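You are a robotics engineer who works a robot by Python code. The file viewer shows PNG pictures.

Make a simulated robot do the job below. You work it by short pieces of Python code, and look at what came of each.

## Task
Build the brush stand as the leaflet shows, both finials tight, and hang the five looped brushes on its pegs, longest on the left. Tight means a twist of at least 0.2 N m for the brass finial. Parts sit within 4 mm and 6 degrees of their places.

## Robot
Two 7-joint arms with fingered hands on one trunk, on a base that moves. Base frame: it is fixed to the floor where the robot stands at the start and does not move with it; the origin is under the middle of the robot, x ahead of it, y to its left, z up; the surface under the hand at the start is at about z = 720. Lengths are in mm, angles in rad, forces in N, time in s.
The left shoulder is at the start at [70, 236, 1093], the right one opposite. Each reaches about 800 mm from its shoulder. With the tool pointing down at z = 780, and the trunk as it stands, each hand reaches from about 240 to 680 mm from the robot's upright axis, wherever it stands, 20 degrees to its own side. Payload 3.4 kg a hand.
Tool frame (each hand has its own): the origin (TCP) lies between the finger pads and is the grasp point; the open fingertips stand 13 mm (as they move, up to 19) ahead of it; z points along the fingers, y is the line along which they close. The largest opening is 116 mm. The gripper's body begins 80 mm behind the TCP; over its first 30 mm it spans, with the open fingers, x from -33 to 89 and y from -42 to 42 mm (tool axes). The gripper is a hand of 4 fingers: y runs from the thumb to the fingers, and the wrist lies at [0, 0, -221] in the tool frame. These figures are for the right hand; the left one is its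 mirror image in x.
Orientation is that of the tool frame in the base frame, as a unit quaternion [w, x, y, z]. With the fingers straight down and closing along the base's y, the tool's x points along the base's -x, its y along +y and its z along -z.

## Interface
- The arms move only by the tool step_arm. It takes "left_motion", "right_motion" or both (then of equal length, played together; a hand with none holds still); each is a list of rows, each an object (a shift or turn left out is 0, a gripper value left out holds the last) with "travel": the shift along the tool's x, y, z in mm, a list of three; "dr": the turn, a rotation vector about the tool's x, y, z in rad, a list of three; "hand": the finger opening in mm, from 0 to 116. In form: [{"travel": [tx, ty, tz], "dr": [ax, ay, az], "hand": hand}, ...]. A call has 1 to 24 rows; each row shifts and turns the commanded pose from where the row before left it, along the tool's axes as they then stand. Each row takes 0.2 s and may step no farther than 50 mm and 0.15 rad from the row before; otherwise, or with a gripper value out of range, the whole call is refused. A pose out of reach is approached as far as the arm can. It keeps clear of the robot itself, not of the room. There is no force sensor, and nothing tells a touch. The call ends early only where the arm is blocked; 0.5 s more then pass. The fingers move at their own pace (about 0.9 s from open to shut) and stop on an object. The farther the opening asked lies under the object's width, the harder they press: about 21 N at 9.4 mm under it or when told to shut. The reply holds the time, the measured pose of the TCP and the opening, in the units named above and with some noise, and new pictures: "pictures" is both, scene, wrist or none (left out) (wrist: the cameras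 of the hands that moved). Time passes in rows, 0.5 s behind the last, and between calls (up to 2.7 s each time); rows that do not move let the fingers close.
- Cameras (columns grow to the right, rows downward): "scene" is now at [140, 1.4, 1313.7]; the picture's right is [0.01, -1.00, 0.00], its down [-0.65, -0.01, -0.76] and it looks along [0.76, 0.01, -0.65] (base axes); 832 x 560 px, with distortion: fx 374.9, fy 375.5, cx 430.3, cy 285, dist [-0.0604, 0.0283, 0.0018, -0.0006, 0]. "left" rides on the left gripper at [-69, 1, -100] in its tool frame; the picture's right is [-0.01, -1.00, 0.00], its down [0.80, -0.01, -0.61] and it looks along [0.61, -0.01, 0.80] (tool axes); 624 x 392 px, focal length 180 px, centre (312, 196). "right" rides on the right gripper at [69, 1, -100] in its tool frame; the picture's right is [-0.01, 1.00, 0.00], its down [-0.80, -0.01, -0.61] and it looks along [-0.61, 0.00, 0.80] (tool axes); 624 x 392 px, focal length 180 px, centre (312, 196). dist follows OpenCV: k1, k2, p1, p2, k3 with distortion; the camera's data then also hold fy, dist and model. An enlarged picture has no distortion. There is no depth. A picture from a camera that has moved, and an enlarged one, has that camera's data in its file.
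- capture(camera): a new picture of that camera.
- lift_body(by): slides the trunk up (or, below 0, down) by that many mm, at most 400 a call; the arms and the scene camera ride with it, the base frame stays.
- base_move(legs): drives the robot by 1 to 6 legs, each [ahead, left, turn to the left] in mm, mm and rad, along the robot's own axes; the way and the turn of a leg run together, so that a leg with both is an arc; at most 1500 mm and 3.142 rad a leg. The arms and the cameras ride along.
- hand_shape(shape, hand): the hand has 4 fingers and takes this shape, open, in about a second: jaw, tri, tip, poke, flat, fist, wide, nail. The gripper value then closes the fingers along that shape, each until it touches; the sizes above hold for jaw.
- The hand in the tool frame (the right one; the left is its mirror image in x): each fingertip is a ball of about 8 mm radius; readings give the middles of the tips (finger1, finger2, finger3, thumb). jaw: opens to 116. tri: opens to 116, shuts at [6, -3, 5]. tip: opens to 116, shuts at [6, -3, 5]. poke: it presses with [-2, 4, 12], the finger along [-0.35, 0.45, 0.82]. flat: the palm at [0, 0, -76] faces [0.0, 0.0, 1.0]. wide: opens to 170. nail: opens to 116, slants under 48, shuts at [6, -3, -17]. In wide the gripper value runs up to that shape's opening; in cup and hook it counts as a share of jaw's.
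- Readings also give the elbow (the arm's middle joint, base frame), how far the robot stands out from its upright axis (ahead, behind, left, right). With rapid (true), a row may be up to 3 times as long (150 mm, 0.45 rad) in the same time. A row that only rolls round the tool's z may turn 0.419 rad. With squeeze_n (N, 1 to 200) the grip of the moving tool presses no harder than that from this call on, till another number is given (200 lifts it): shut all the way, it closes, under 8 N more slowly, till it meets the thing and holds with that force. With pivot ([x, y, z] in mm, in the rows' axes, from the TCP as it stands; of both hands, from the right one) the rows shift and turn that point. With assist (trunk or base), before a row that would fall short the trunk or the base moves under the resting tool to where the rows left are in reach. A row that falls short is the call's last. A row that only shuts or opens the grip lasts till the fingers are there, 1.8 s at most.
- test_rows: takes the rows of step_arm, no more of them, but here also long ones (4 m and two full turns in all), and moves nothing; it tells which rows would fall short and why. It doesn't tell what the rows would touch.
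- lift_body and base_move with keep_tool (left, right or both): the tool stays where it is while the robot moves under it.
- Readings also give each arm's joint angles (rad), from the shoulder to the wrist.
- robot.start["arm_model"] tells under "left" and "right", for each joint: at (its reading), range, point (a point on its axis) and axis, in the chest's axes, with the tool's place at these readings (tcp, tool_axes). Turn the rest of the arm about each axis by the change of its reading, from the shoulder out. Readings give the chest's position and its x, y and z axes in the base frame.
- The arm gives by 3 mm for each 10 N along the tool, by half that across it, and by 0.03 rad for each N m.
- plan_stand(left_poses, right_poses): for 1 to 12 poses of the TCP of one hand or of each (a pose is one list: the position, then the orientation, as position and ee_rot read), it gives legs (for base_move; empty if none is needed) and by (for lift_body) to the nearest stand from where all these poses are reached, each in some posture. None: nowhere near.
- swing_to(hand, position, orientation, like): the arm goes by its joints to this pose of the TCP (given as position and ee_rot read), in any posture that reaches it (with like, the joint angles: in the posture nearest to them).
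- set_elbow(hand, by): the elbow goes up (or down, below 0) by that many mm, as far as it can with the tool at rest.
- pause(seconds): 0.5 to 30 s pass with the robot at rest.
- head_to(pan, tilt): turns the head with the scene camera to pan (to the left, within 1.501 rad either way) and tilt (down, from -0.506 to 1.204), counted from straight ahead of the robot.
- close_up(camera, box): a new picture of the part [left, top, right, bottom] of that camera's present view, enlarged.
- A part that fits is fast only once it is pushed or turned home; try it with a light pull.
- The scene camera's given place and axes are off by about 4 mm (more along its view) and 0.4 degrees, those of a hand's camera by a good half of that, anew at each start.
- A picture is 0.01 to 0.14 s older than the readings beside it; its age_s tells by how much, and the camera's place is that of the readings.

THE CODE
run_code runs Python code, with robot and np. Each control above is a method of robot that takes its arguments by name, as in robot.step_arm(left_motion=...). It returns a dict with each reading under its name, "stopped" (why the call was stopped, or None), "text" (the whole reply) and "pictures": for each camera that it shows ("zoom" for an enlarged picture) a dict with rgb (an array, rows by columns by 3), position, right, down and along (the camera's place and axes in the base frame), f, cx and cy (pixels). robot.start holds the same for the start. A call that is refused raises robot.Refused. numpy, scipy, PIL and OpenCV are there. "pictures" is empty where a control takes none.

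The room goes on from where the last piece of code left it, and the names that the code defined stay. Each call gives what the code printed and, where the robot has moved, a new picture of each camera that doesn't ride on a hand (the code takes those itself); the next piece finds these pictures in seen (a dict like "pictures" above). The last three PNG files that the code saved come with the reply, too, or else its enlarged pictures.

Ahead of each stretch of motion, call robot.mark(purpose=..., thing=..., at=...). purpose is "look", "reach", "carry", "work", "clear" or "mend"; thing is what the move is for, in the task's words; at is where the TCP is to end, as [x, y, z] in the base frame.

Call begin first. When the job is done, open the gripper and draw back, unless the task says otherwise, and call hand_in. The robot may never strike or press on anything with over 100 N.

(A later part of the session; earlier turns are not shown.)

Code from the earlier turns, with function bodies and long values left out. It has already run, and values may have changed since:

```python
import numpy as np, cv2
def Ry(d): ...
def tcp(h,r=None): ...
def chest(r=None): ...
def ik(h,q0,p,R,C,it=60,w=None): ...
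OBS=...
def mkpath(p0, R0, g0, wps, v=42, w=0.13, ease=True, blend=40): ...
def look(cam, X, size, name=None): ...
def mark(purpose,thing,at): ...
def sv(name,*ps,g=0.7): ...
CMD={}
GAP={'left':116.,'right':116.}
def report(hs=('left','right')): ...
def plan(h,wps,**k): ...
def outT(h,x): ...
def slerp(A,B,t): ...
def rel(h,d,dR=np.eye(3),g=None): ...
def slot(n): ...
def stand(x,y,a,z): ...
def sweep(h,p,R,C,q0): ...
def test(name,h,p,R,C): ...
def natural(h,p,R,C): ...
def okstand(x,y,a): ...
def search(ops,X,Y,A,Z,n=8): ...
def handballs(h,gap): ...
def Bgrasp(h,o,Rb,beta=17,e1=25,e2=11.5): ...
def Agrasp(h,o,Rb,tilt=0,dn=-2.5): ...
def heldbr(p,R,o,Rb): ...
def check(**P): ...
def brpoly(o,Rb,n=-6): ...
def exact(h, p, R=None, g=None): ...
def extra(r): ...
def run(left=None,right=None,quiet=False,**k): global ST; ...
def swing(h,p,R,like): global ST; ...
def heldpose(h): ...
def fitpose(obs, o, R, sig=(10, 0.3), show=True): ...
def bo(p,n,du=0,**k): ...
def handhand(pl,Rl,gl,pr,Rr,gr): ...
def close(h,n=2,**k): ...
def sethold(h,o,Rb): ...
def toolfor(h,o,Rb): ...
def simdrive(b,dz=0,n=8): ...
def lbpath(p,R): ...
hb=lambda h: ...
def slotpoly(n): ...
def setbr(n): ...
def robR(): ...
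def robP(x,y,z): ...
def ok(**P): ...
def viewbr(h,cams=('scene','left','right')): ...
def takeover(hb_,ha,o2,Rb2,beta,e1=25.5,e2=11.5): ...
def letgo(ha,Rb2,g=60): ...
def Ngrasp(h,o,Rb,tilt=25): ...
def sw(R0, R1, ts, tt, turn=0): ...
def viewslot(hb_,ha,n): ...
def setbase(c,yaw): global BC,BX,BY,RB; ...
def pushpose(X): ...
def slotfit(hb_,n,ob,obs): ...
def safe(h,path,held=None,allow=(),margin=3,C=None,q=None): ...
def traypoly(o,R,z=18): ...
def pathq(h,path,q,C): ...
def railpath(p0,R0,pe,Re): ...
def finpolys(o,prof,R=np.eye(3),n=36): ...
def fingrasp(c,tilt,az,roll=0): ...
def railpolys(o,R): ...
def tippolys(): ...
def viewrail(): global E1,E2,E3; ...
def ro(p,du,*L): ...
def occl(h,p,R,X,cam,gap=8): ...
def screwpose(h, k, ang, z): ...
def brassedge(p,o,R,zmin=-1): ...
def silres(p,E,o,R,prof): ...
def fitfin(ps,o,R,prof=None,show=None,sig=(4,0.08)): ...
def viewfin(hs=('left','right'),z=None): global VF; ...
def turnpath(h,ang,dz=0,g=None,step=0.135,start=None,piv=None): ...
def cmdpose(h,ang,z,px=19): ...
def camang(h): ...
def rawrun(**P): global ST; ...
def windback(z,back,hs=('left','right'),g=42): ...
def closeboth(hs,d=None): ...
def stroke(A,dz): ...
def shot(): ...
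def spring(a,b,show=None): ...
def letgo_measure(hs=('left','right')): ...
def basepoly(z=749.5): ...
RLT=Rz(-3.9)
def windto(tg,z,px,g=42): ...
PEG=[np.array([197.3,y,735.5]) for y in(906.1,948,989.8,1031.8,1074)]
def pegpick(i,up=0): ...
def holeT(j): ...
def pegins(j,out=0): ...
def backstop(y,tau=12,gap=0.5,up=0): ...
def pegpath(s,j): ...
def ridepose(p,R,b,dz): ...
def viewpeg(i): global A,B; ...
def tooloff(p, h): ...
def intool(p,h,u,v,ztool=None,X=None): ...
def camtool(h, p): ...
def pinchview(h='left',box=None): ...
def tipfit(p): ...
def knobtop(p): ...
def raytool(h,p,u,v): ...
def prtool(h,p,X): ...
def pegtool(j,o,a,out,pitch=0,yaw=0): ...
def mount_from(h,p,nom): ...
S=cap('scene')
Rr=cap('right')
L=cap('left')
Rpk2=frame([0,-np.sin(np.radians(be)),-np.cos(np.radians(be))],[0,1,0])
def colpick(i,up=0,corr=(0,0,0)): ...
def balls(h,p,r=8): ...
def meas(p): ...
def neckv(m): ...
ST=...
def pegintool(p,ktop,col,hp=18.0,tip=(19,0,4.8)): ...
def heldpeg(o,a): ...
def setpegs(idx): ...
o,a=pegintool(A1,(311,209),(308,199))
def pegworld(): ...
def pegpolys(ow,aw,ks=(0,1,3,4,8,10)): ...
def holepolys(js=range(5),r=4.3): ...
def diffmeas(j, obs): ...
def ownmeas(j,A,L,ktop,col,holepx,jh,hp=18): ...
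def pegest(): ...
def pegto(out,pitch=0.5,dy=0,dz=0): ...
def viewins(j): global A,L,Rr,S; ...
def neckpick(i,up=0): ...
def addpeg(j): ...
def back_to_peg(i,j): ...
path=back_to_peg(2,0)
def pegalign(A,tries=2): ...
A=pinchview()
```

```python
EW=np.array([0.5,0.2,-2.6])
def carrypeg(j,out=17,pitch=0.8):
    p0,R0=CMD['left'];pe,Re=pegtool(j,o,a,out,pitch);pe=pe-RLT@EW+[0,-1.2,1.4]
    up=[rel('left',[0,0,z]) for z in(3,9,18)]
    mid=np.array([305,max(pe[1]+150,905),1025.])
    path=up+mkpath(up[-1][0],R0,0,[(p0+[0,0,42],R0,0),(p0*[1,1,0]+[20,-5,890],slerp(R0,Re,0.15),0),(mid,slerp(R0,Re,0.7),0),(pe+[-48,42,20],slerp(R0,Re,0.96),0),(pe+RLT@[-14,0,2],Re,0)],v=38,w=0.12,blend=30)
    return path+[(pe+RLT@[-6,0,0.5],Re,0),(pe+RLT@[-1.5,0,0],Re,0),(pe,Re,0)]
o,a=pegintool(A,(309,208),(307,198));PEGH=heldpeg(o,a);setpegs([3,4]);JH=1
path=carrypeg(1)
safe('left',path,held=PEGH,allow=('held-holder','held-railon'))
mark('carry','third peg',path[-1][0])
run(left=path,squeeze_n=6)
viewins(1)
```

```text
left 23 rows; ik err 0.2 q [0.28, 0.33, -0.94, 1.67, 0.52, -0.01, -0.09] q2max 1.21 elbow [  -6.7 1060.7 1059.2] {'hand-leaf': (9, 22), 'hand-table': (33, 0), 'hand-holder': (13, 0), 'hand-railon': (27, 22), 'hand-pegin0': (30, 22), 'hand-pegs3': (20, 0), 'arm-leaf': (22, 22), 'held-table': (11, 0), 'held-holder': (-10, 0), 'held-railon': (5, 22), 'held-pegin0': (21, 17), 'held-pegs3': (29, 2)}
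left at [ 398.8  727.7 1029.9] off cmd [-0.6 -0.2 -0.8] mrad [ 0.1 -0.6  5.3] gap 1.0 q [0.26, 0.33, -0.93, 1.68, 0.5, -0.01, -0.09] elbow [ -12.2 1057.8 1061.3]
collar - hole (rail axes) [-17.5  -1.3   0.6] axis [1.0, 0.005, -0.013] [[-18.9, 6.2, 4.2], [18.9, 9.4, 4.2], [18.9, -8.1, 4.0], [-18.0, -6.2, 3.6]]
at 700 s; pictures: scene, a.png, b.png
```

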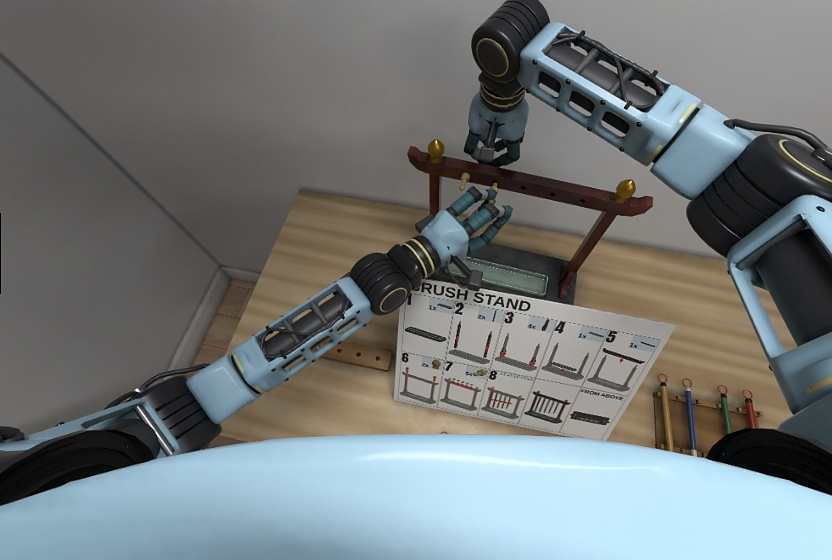

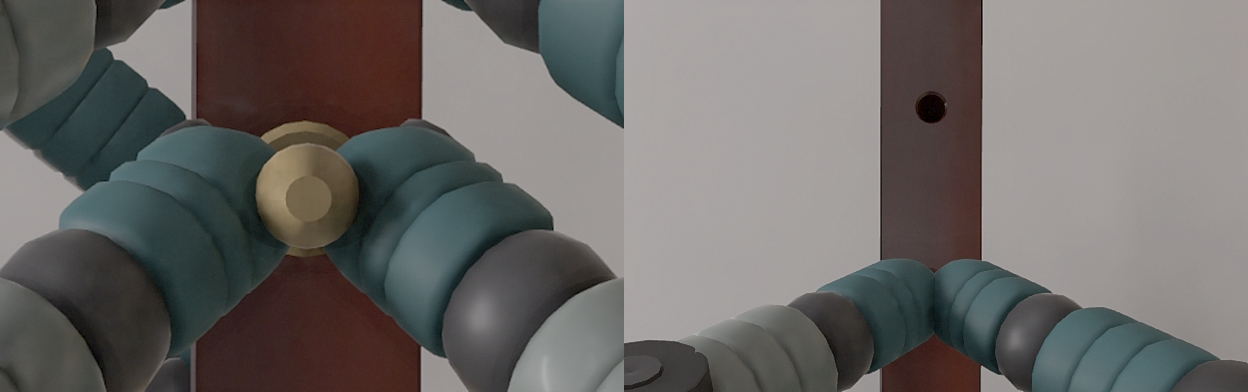

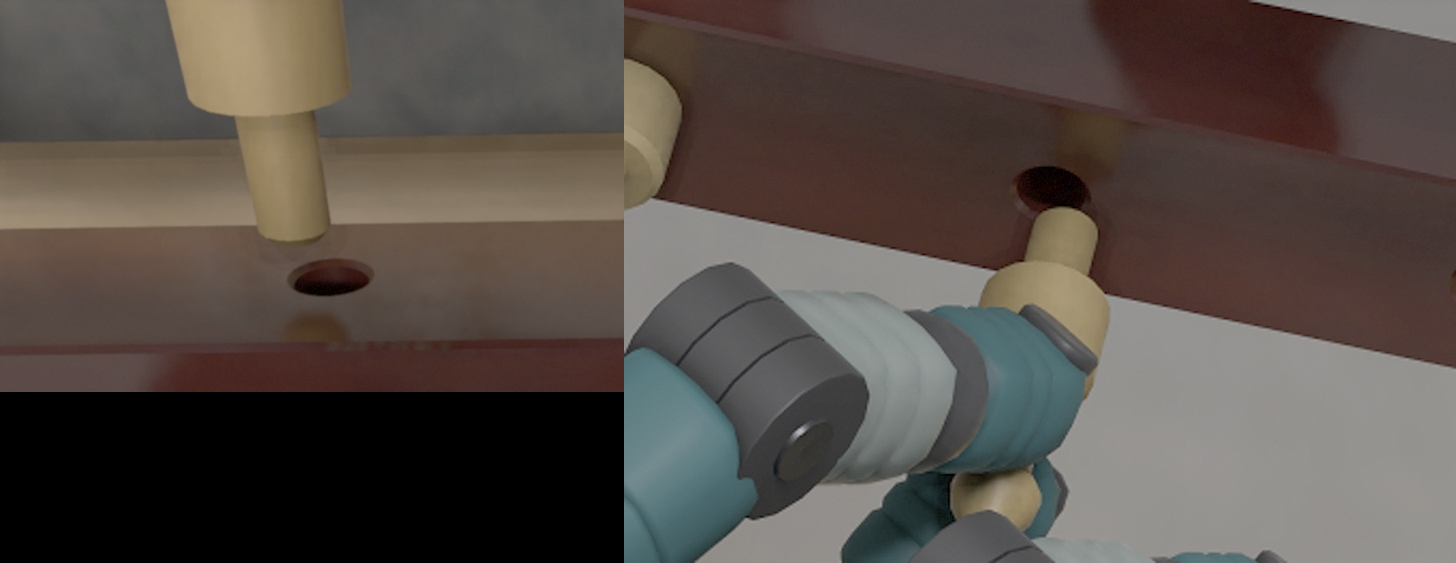

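```python
d,_=diffmeas(1,[(S,(428,192),(441,225)),(Rr,(331,277),(294,233))]);print(d,_)
r=ownmeas(1,A,L,(308,199),(305,189),(307,107),3);print(r[0],np.round(r[1],3).tolist(),r[2])
o,a=pegintool(A,(308,199),(305,189))
dy=-(d[1]+r[0][1])/2;dz=-(d[2]+r[0][2])/2;print(dy,dz)
assert abs(dy)<4 and abs(dz)<2
mark('work','third peg',pegtool(1,o,a,0)[0])
run(left=[rel('left',RLT@[0.8,dy*0.7,dz*0.7]),rel('left',RLT@[1.8,dy,dz]),rel('left',RLT@[3.5,dy,dz]),rel('left',RLT@[6,dy,dz]),rel('left',RLT@[9,dy,dz])],squeeze_n=6)
viewins(1)
```

```text
[-4.7 -2.6  0.8] [ 0.3 -0.1  0.3 -0.2]
[-1.6 -2.2  0.5] [1.0, 0.001, -0.008] [-0.   0.1  1.4]
2.3705089619613346 -0.6439745238202481
left at [ 408.2  729.8 1028.2] off cmd [-0.2  0.2 -1.9] mrad [4.  0.2 5.3] gap 1.0 q [0.3, 0.33, -0.95, 1.65, 0.52, 0.0, -0.08] elbow [  -3.3 1060.3 1060.6]
collar - hole (rail axes) [-8.2  0.5 -0.8] axis [1.0, -0.001, -0.009] [[-18.9, 6.2, 4.2], [18.9, 9.4, 4.2], [18.9, -8.1, 4.0], [-18.0, -6.2, 3.6]]
at 702 s; pictures: scene, a.png, b.png
```

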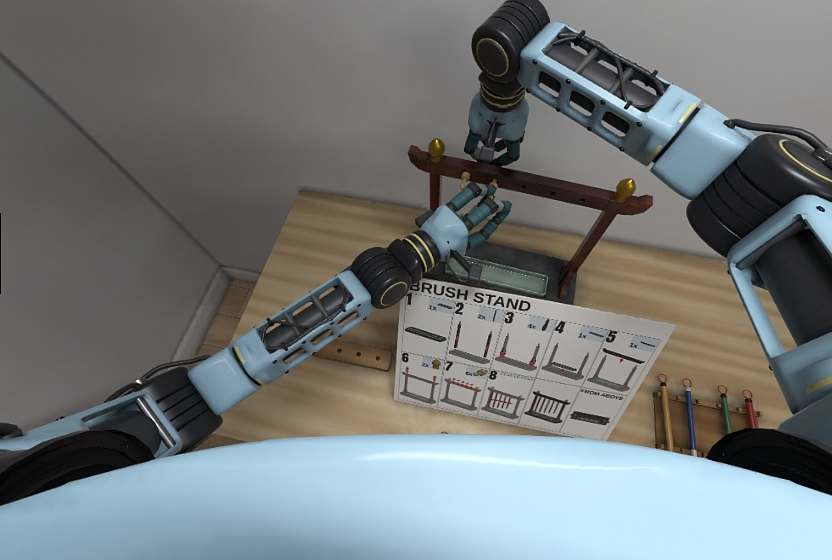

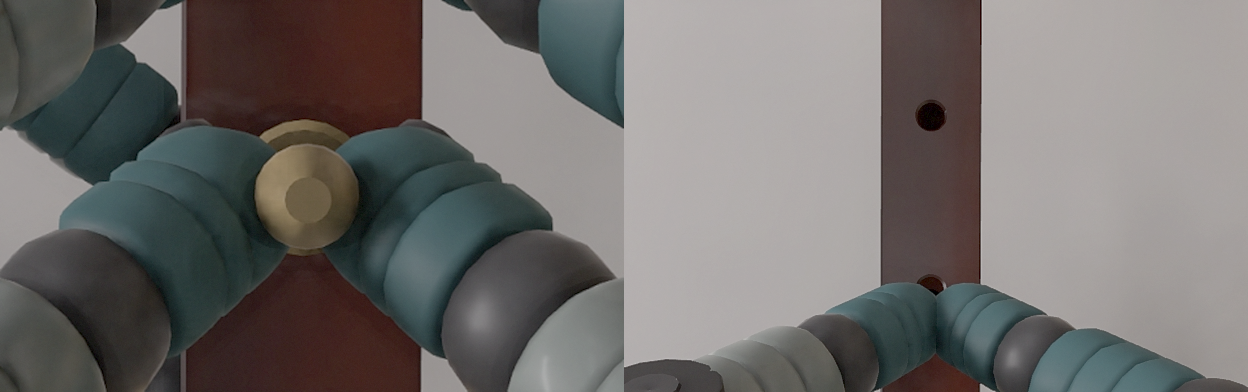

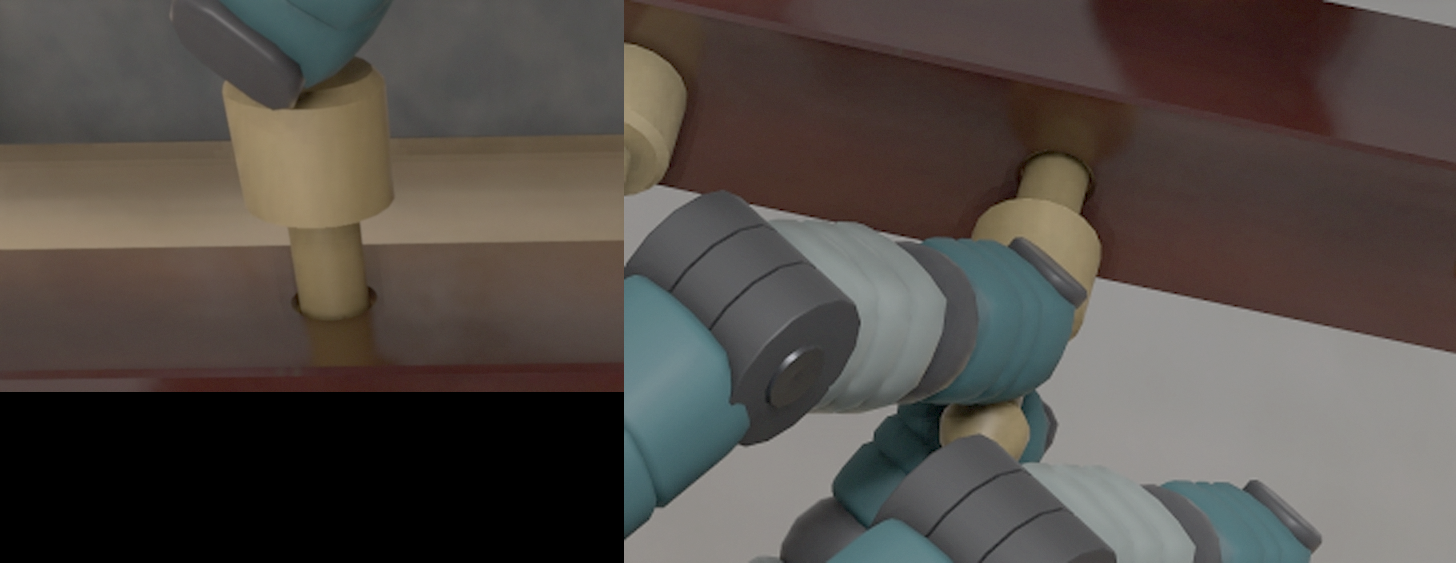

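```python
run(left=[rel('left',RLT@[x,-0.2,0.6]) for x in(2,4.5,7,9.5,12,14)],squeeze_n=9)
print(np.round(tcp('right')[0]-CMD['right'][0],1))
viewins(1)
```

```text
left at [ 420.6  729.4 1029.2] off cmd [-1.8  0.9 -1.5] mrad [2.8 1.  6.7] gap 1.1 q [0.34, 0.32, -0.96, 1.6, 0.53, 0.01, -0.06] elbow [   9.  1058.  1062.9]
[ 1.9  0.  -0.7]
collar - hole (rail axes) [4.1 1.  0.1] axis [1.0, 0.0, -0.01] [[-18.5, 4.0, 4.0], [19.1, 7.6, 3.4], [18.8, -6.9, 4.2], [-18.0, -6.2, 3.6]]
at 703 s; pictures: scene, a.png, b.png
```

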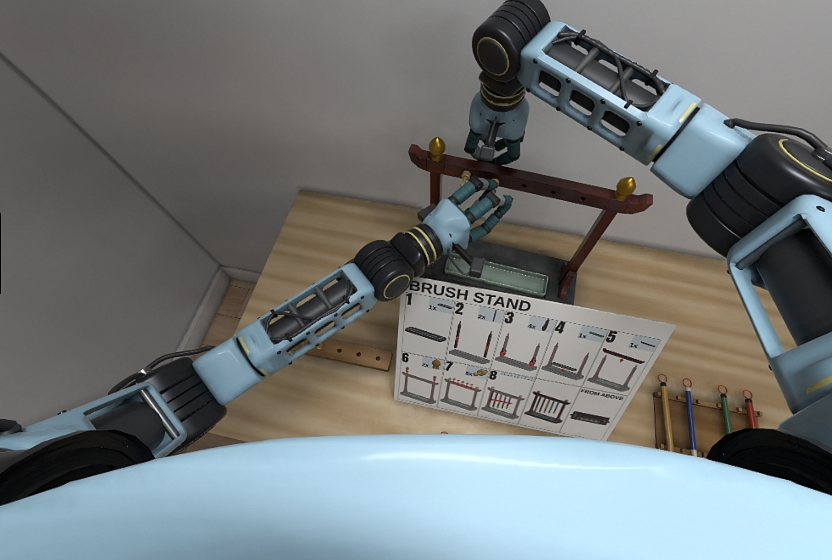

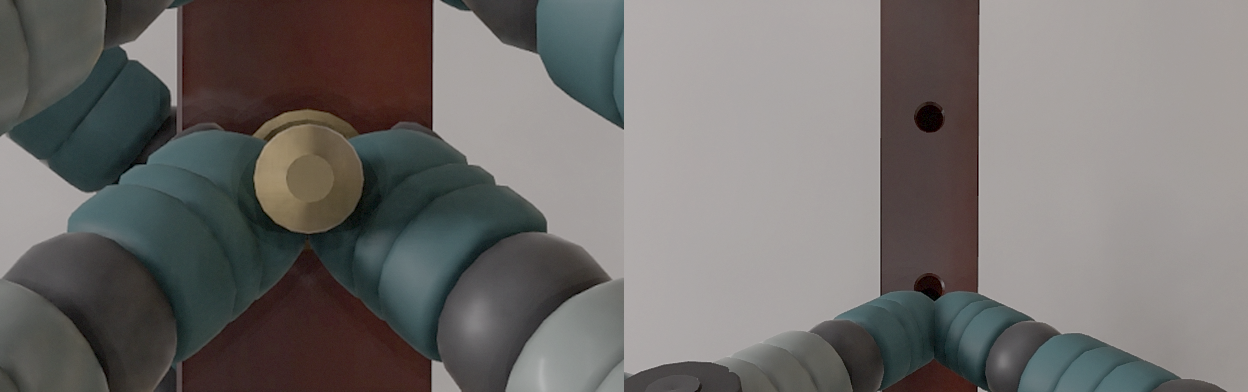

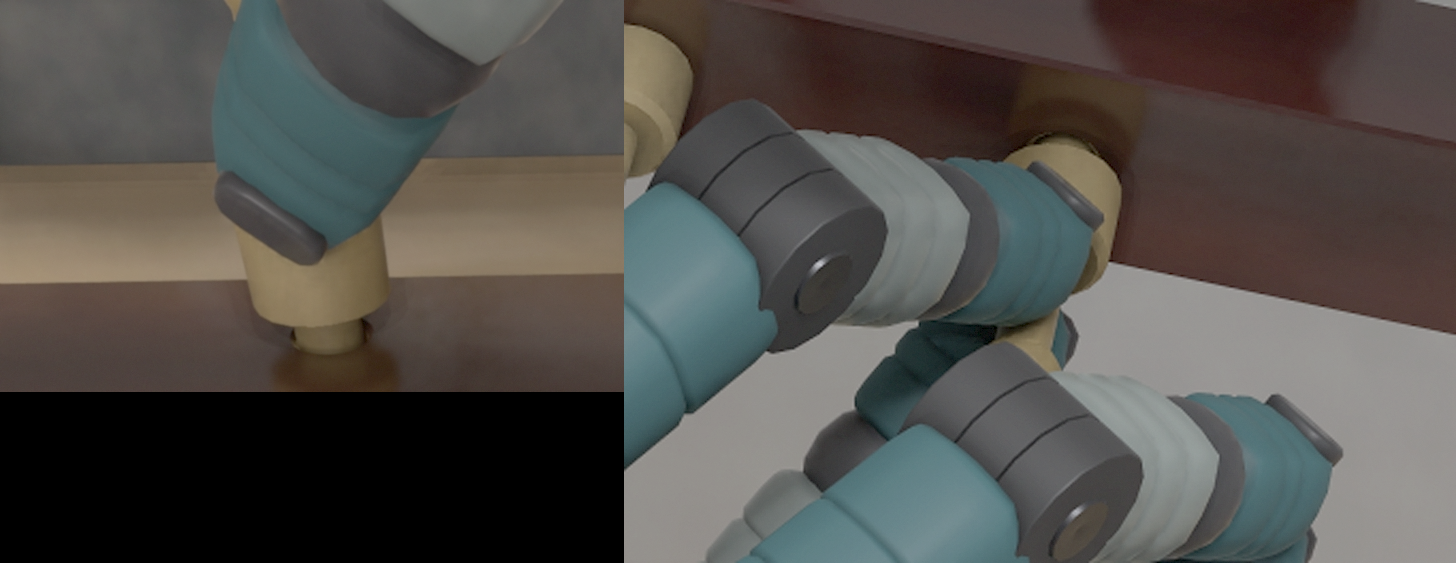

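```python
run(left=[rel('left',RLT@[-3,0,0]),rel('left',RLT@[-7,-0.5,0],g=11),rel('left',RLT@[-9,-2.6,0],g=11),rel('left',RLT@[-9,-2.8,0],g=11)],squeeze_n=9)
viewins(1)
```

```text
left at [ 415.6  726.6 1028.7] off cmd [ 2.3  0.3 -2. ] mrad [4.  0.2 5.3] gap 11.3 q [0.32, 0.32, -0.95, 1.63, 0.52, -0.0, -0.08] elbow [   2.  1057.4 1062.9]
collar - hole (rail axes) [-0.7 -2.2 -0.3] axis [1.0, -0.001, -0.009] [[-19.4, 13.3, 3.6], [19.1, 13.3, 6.3], [18.9, -13.9, 5.0], [-17.6, -12.7, 4.9]]
at 705 s; pictures: scene, a.png, b.png
```

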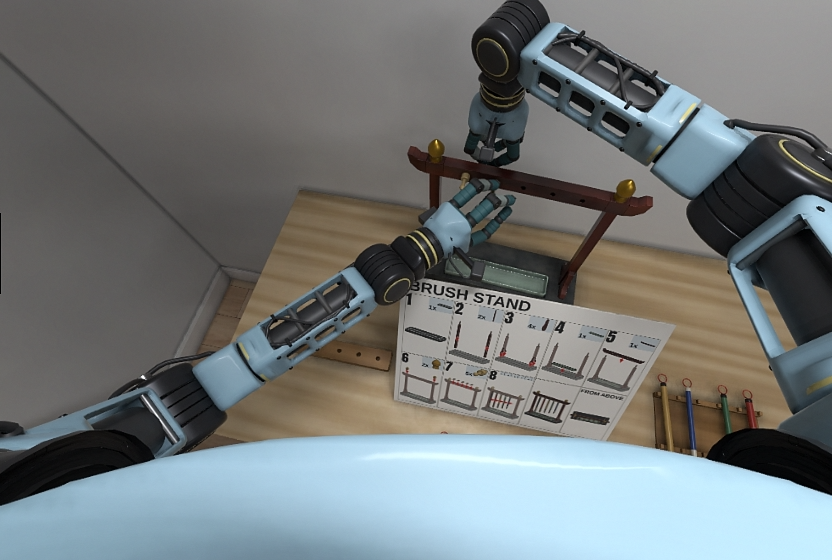

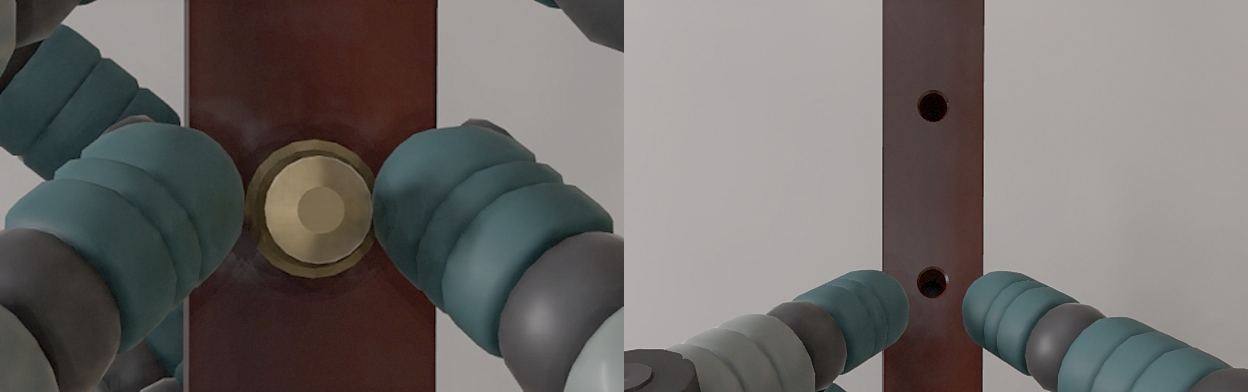

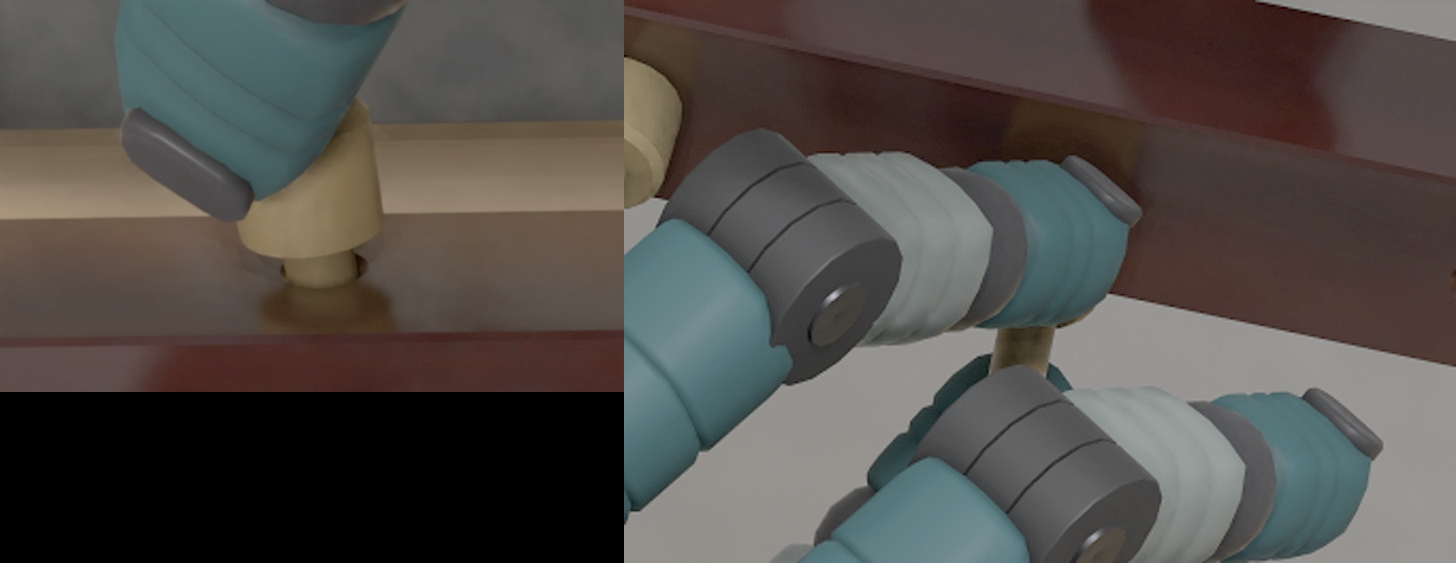

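```python
run(left=[rel('left',RLT@[-1.5,0.6,-0.3],g=11)],quiet=True)
run(left=[(*CMD['left'],0)],squeeze_n=10,quiet=True)
A=pinchview();print(meas(A),ST['left_fingertips'])
run(left=[rel('left',RLT@[x,0,0]) for x in(3,6,8.5,11,12.5)],squeeze_n=10)
print(np.round(tcp('right')[0]-CMD['right'][0],1))
viewins(1)
```

```text
{'tops': [70, 126], 'knob': (285, 194, 102), 'col': (200, 205)} [[-19.0, 4.9, 4.2], [18.8, 8.1, 4.5], [18.5, -9.4, 4.7], [-17.8, -4.6, 4.0]]
left at [ 423.   726.3 1029.9] off cmd [-1.2  0.1 -0.5] mrad [ 2.  -0.2  6.5] gap 0.0 q [0.35, 0.31, -0.97, 1.59, 0.52, 0.01, -0.06] elbow [  10.1 1055.6 1065. ]
[2.2 0.7 0.2]
collar - hole (rail axes) [ 6.8 -2.   0.9] axis [1.0, 0.0, -0.009] [[-19.0, 4.9, 4.2], [18.8, 8.1, 4.5], [19.0, -7.9, 4.3], [-17.8, -4.6, 4.0]]
at 708 s; pictures: scene, a.png, b.png
```

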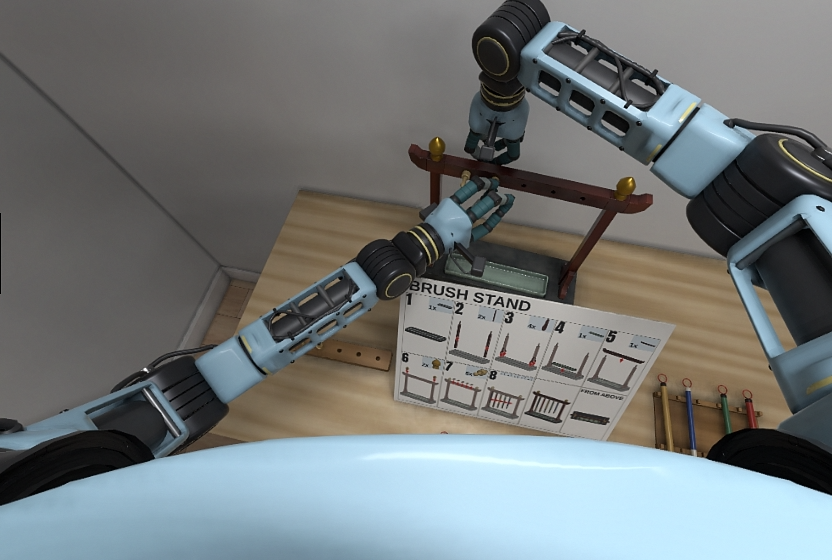

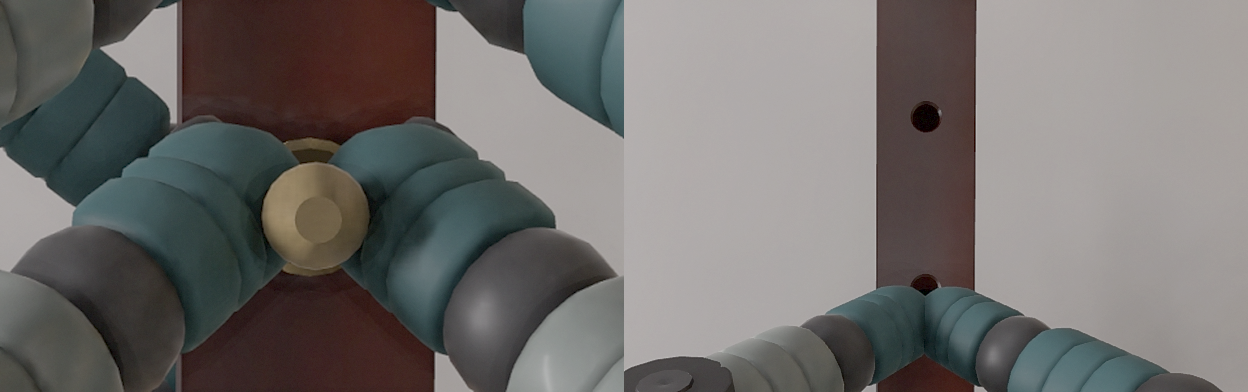

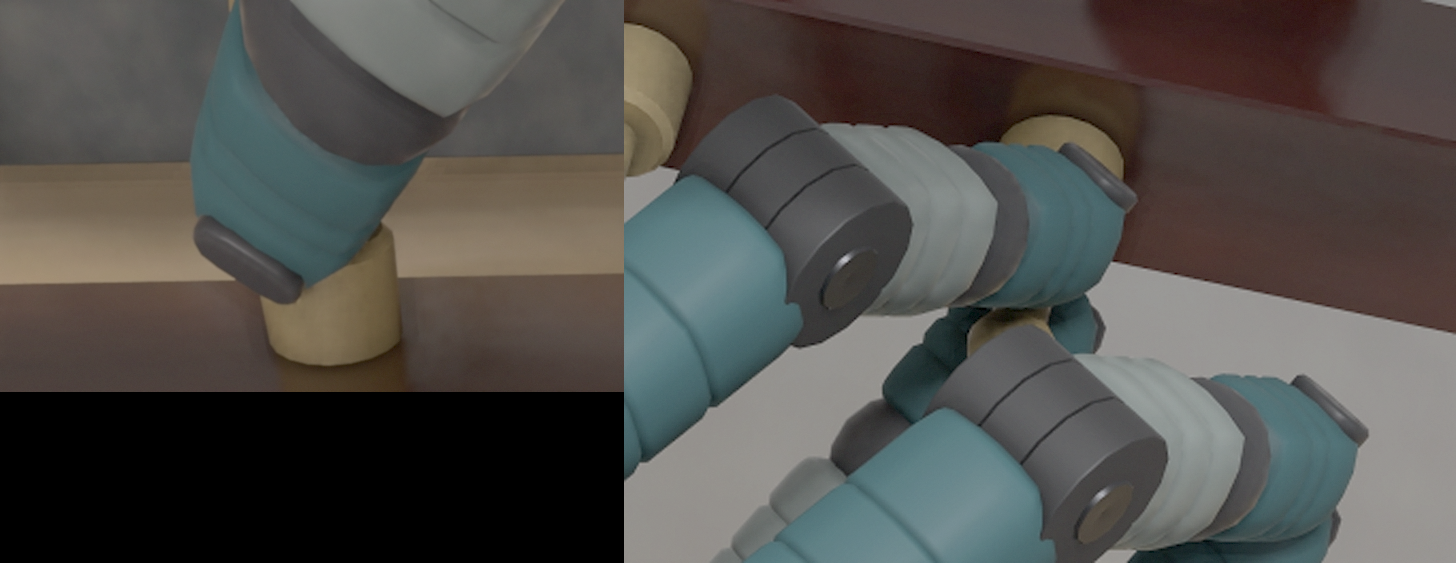

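```python
print(ST['time']);report();print(GAP,[k for k in OBS if k.startswith('peg')],JH)
viewins(1)
```

```text
707.9
left at [ 423.   726.3 1029.9] off cmd [-1.2  0.1 -0.5] mrad [ 2.  -0.2  6.5] gap 0.0 q [0.35, 0.31, -0.97, 1.59, 0.52, 0.01, -0.06] elbow [  10.1 1055.6 1065. ]
right at [ 503.9  749.4 1039.7] off cmd [2.2 0.7 0.2] mrad [-3.7 -3.3 -0.5] gap 0.2 q [1.28, 0.34, -1.29, 1.25, 1.06, -1.56, -0.45] elbow [ 281.9  498.8 1240.2]
{'left': 0, 'right': np.float64(0.0)} ['pegin0', 'pegs3', 'pegs4'] 1
collar - hole (rail axes) [ 6.8 -2.   0.9] axis [1.0, 0.0, -0.009] [[-19.0, 4.9, 4.2], [18.8, 8.1, 4.5], [19.0, -7.9, 4.3], [-17.8, -4.6, 4.0]]
at 708 s; pictures: a.png, b.png
```

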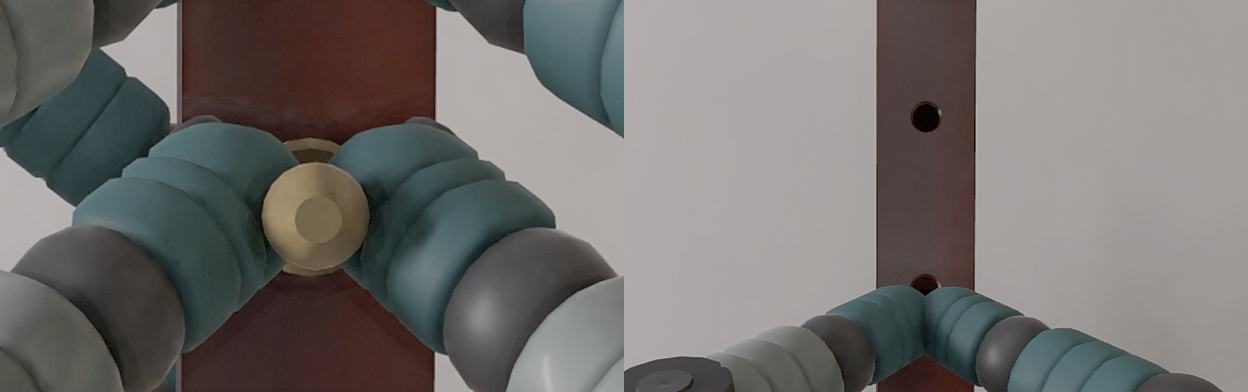

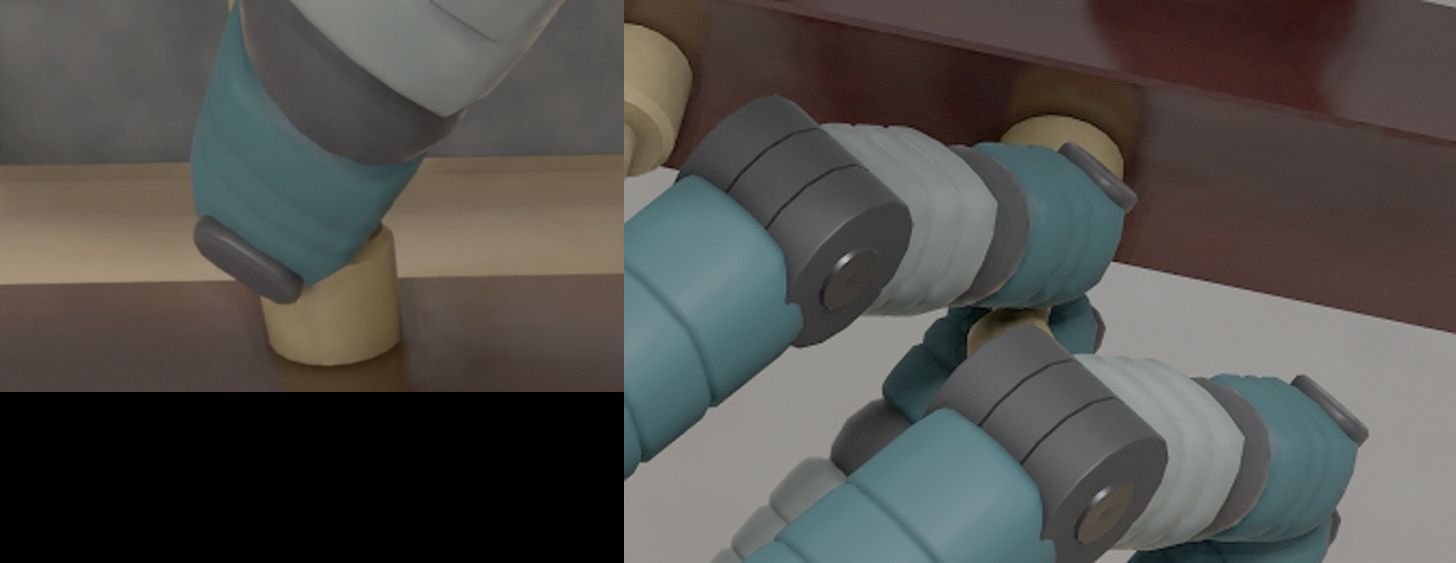

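```python
run(left=[rel('left',RLT@[x,0,0]) for x in(-3,-6,-9)],squeeze_n=8)
viewins(1)
```

```text
left at [ 415.7  726.7 1029.6] off cmd [ 0.4 -0.1 -0.8] mrad [1.6 1.7 5.3] gap 0.0 q [0.32, 0.32, -0.96, 1.62, 0.52, 0.0, -0.07] elbow [   5.  1059.1 1064.2]
collar - hole (rail axes) [-0.5 -2.2  0.5] axis [1.0, -0.001, -0.011] [[-19.0, 4.9, 4.2], [18.8, 8.1, 4.5], [19.7, -8.7, 4.4], [-17.8, -4.6, 4.0]]
at 709 s; pictures: scene, a.png, b.png
```

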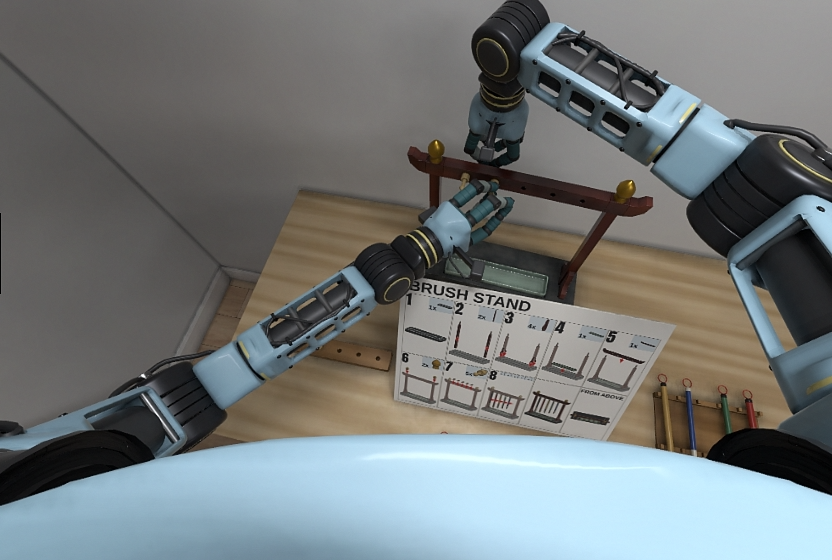

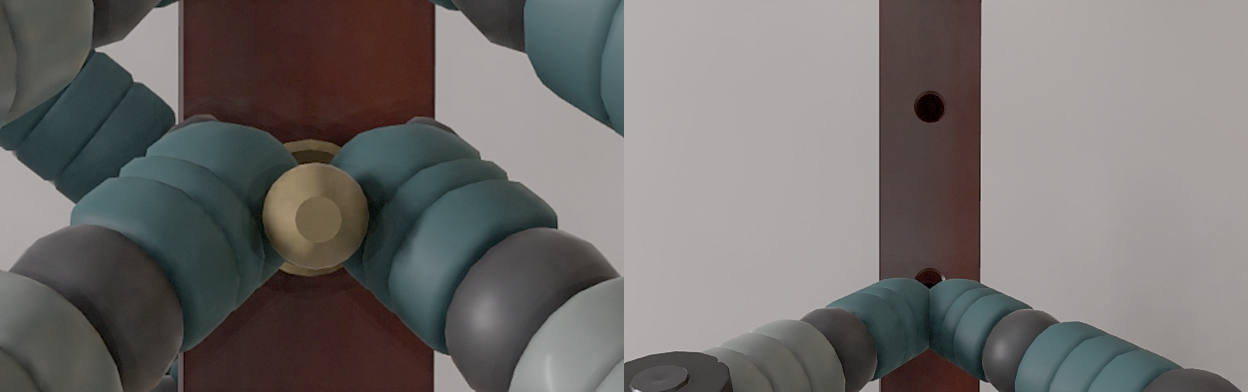

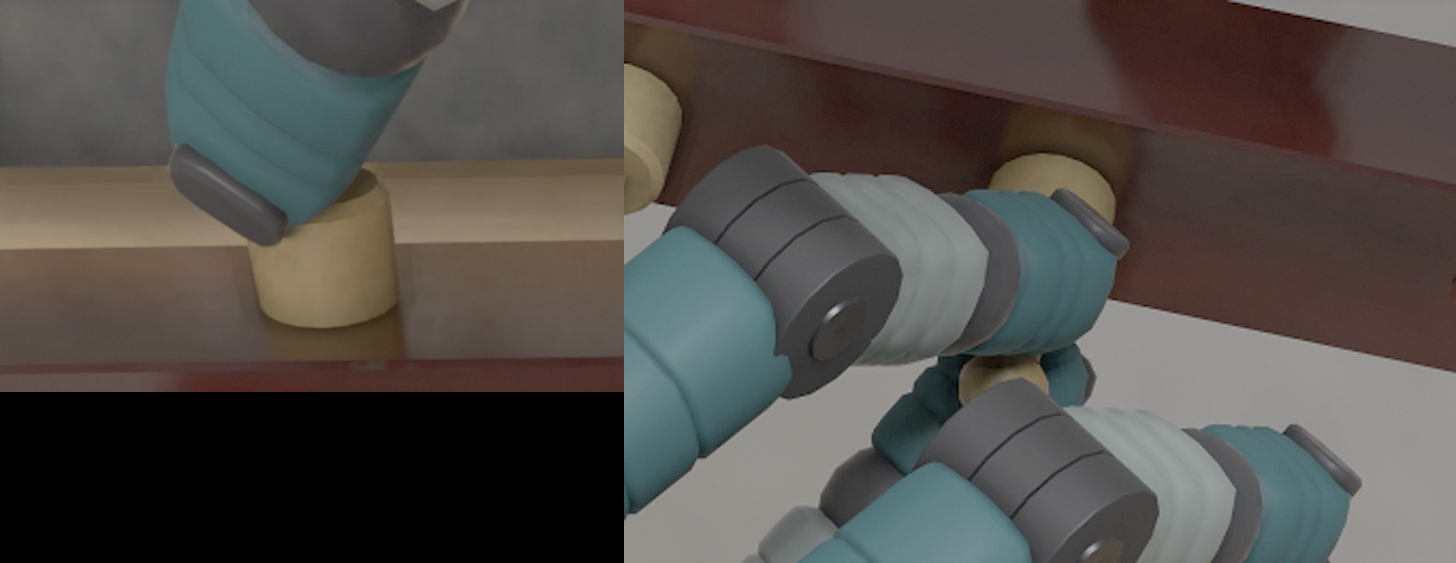

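```python
run(left=[rel('left',RLT@[x,0,0]) for x in(-1.3,-2.6)],squeeze_n=8)
viewins(1)
```

```text
left at [ 414.   728.3 1028.5] off cmd [ 1.3  1.3 -1.9] mrad [ 1.3 -1.4  6.7] gap 0.0 q [0.32, 0.32, -0.95, 1.63, 0.51, 0.0, -0.07] elbow [   0.2 1055.7 1063.5]
collar - hole (rail axes) [-2.3 -0.6 -0.5] axis [1.0, 0.0, -0.008] [[-19.0, 4.9, 4.2], [18.8, 8.1, 4.5], [19.7, -8.7, 4.4], [-17.8, -4.6, 4.0]]
at 710 s; pictures: scene, a.png, b.png
```

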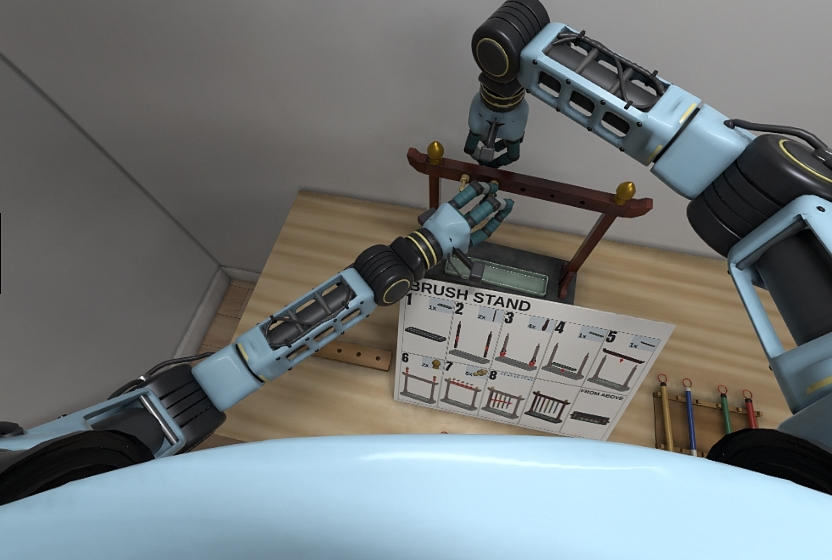

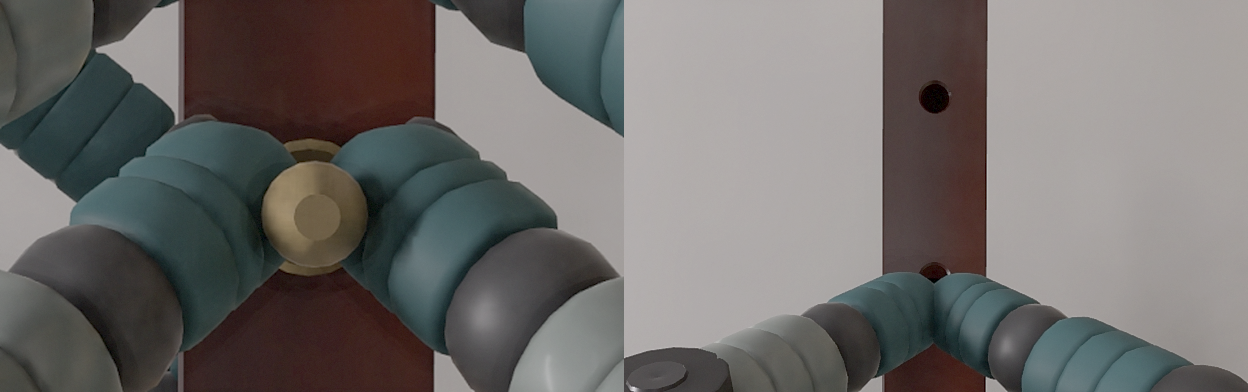

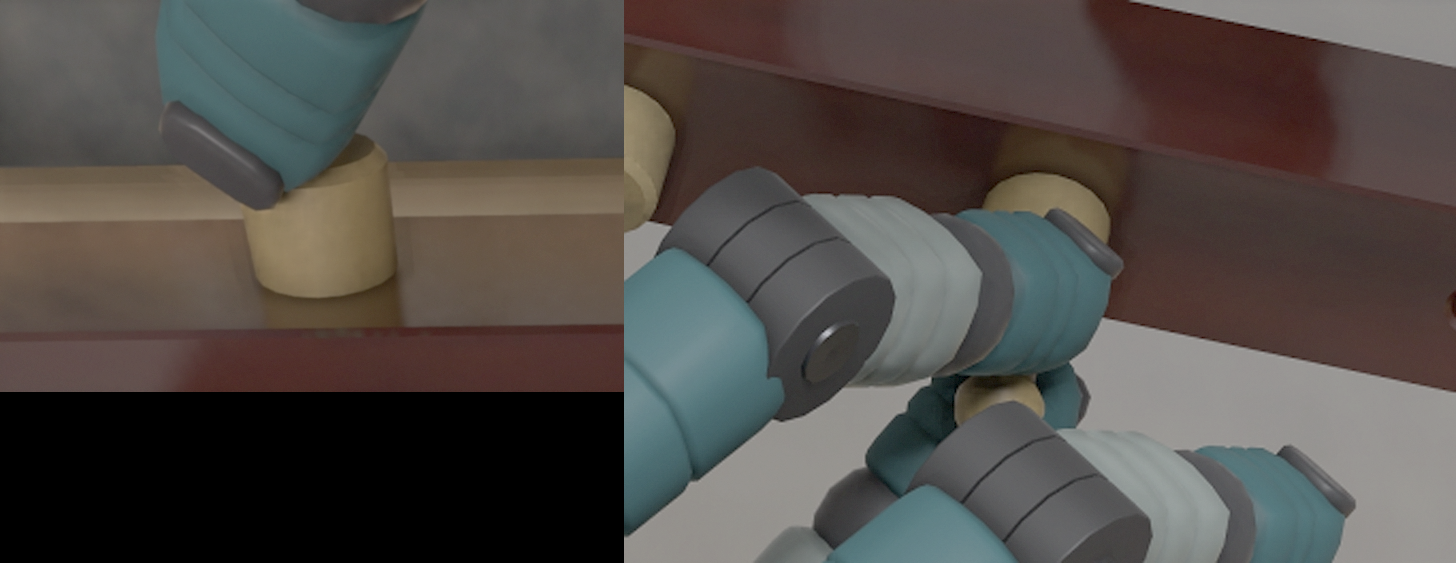

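```python
addpeg(1)
o0,a0=pegintool(A,(309,208),(307,198))
for j in(2,3,4):
    for pit in(0.8,3,6):
        pe,Re=pegtool(j,o0,a0,17,pit);pe=pe-RLT@EW
        path=mkpath(*CMD['left'],0,[(pe+RLT@[-14,0,2],Re,0),(pe,Re,0),(pe+RLT@[20,0,0],Re,0)])
        print(j,pit,end=' ')
        try: safe('left',path[-3:],allow=('hand-pegin','hand-railon'),q=ik('left',np.array(ST['left_joint angles']),*path[len(path)//2][:2],chest())[0])
        except AssertionError as e: print('   ',e)
for y in(-20,-72):
    p=plan('right',[(*backstop(y,gap=1.5),0)]);safe('right',p,allow=('hand-railon',))
```

```text
2 0.8 left 3 rows; ik err 0.2 q [0.3, 0.16, -0.94, 1.53, 0.47, -0.02, -0.12] q2max 0.21 elbow [  10.7 1014.1 1054.7] {'hand-leaf': (7, 1), 'hand-railon': (7, 2), 'hand-pegin1': (21, 0), 'arm-leaf': (4, 2)}
    ('too close', {'arm-leaf': (4, 2)}, np.float64(0.2374479617984271))
2 3 left 3 rows; ik err 0.2 q [0.29, 0.15, -0.92, 1.55, 0.47, -0.08, -0.12] q2max 0.21 elbow [   9.1 1012.6 1053.9] {'hand-leaf': (13, 0), 'hand-railon': (6, 2), 'hand-pegin1': (21, 0), 'arm-leaf': (12, 2)}
2 6 left 3 rows; ik err 0.2 q [0.28, 0.14, -0.9, 1.59, 0.48, -0.17, -0.11] q2max 0.2 elbow [   7.2 1009.6 1052.8] {'hand-leaf': (19, 0), 'hand-railon': (6, 2), 'hand-pegin1': (21, 0), 'arm-leaf': (21, 2)}
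3 0.8 left 3 rows; ik err 0.0 q [0.26, -0.01, -0.92, 1.44, 0.4, -0.04, -0.2] q2max 0.07 elbow [   8.8  968.1 1051. ] {'hand-leaf': (7, 2), 'hand-railon': (7, 2), 'arm-leaf': (4, 2)}
    ('too close', {'arm-leaf': (4, 2)}, np.float64(0.004732136196077196))
3 3 left 3 rows; ik err 0.3 q [0.25, -0.01, -0.9, 1.46, 0.41, -0.1, -0.19] q2max 0.06 elbow [   6.4  965.6 1050.2] {'hand-leaf': (13, 0), 'hand-railon': (6, 2), 'arm-leaf': (11, 2)}
3 6 left 3 rows; ik err 0.0 q [0.23, -0.03, -0.87, 1.5, 0.41, -0.18, -0.19] q2max 0.05 elbow [   3.5  961.1 1049.5] {'hand-leaf': (18, 0), 'hand-railon': (6, 2), 'arm-leaf': (21, 2)}
4 0.8 left 3 rows; ik err 0.0 q [0.23, -0.17, -0.9, 1.31, 0.33, -0.03, -0.25] q2max 0 elbow [   8.4  923.2 1055.8] {'hand-leaf': (7, 0), 'hand-postR': (34, 2), 'hand-railon': (7, 2), 'hand-finR': (29, 2), 'arm-leaf': (4, 2)}
    ('too close', {'arm-leaf': (4, 2)}, np.float64(0.024235221870994906))
4 3 left 3 rows; ik err 0.0 q [0.21, -0.18, -0.88, 1.34, 0.33, -0.08, -0.25] q2max 0 elbow [   5.5  920.2 1055.4] {'hand-leaf': (11, 0), 'hand-postR': (34, 2), 'hand-railon': (6, 2), 'hand-finR': (28, 2), 'arm-leaf': (11, 2)}
4 6 left 3 rows; ik err 0.0 q [0.19, -0.2, -0.85, 1.37, 0.32, -0.17, -0.24] q2max 0 elbow [   2.1  915.5 1055.3] {'hand-leaf': (16, 0), 'hand-railon': (6, 2), 'hand-finR': (28, 2), 'arm-leaf': (21, 2)}
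right 4 rows; ik err 0.1 q [1.23, 0.62, -1.25, 1.49, 1.1, -1.56, -0.49] q2max 0.62 elbow [ 266.9  426.  1238.2] {'hand-railon': (2, 3), 'hand-pegin1': (24, 0)}
right 5 rows; ik err 0.2 q [1.19, 0.78, -1.23, 1.59, 1.13, -1.54, -0.54] q2max 0.78 elbow [ 249.6  384.8 1240.8] {'hand-tipR': (31, 4), 'hand-railon': (2, 4), 'hand-finR': (17, 4), 'hand-pegin1': (24, 0)}
at 710 s; pictures: none, as the robot has not moved
```

```python
Rpk3=Ry(3.5)@Rpk2
def neckpick(i,up=0):
    pin=PEG[i]+[0,-13,33.5+up]+Rpk2@[19,0,5]+[0.8,-0.4,0];return pin-Rpk3@[19,0,5],Rpk3
def back_to_peg(i,fwd=3.5):
    p0,R0=CMD['left'];pp,Rp=neckpick(i)
    first=[rel('left',RLT@[fwd,0,0],g=0),rel('left',RLT@[fwd,0,0],g=17)]
    p1=first[-1][0]
    path=first+mkpath(p1,R0,17,[(p1+RLT@[-30,0,3],R0,17),(p1+[-68,55,25],slerp(R0,Rp,0.08),17),(np.array([305,max(p1[1]+150,915),1025]),slerp(R0,Rp,0.3),17),(pp+[18,-5,110],slerp(R0,Rp,0.92),17),(pp+[0,0,42],Rp,17)],v=42,w=0.13,blend=25)
    path+=mkpath(pp+[0,0,42],Rp,17,[(pp,Rp,17)],v=14)
    return path
path=back_to_peg(3)
safe('left',path,allow=('hand-pegs3','hand-pegin1','hand-railon'))
pr=plan('right',[(*backstop(40,gap=5),0),(*backstop(0,gap=5),0),(*backstop(-20,gap=1.8),0)],v=12)
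safe('right',pr,allow=('hand-railon',))
mark('clear','third peg',path[3][0])
run(left=path[:4],quiet=True)
mark('reach','fourth peg',path[-1][0])
run(left=path[4:],right=pr)
A=pinchview();print(meas(A),ST['left_fingertips'],outT('left',np.array([19,0,5.]))-PEG[3])
sv('a.png',A,look('scene',holeT(1),150))
```

```text
left 24 rows; ik err 0.2 q [0.49, 0.89, -1.19, 1.29, 1.83, -0.98, -0.21] q2max 1.28 elbow [ -23.5 1185.4 1144.5] {'hand-leaf': (9, 1), 'hand-table': (29, 23), 'hand-holder': (9, 23), 'hand-railon': (10, 0), 'hand-pegin0': (25, 0), 'hand-pegs3': (0, 21), 'hand-pegs4': (23, 22), 'hand-pegin1': (-9, 0), 'arm-leaf': (15, 1)}
right 9 rows; ik err 0.2 q [1.23, 0.62, -1.25, 1.49, 1.1, -1.56, -0.49] q2max 0.62 elbow [ 267.   426.2 1238.2] {'hand-railon': (2, 8), 'hand-finL': (33, 0), 'hand-pegin0': (29, 0), 'hand-pegin1': (25, 0)}
left at [ 197.2 1018.5  773.7] off cmd [-1.1  0.1 -0.3] mrad [0.9 0.3 5.5] gap 17.5 q [0.42, 0.88, -1.1, 1.32, 1.77, -1.0, -0.19] elbow [ -33.4 1187.4 1134.8]
right at [ 494.   668.2 1039.2] off cmd [-1.   1.2 -0.3] mrad [-3.1 -0.4  0.6] gap 0.2 q [1.25, 0.63, -1.28, 1.51, 1.11, -1.55, -0.47] elbow [ 264.7  425.4 1242.6]
{'tops': [124, 128], 'knob': (320, 211, 108), 'col': (146, 229)} [[-18.8, 17.1, 4.7], [19.0, 16.6, 4.6], [18.8, -17.4, 4.8], [-17.6, -16.6, 5.1]] [-0.4 -1.2 17.8]
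at 717 s; pictures: scene, a.png
```

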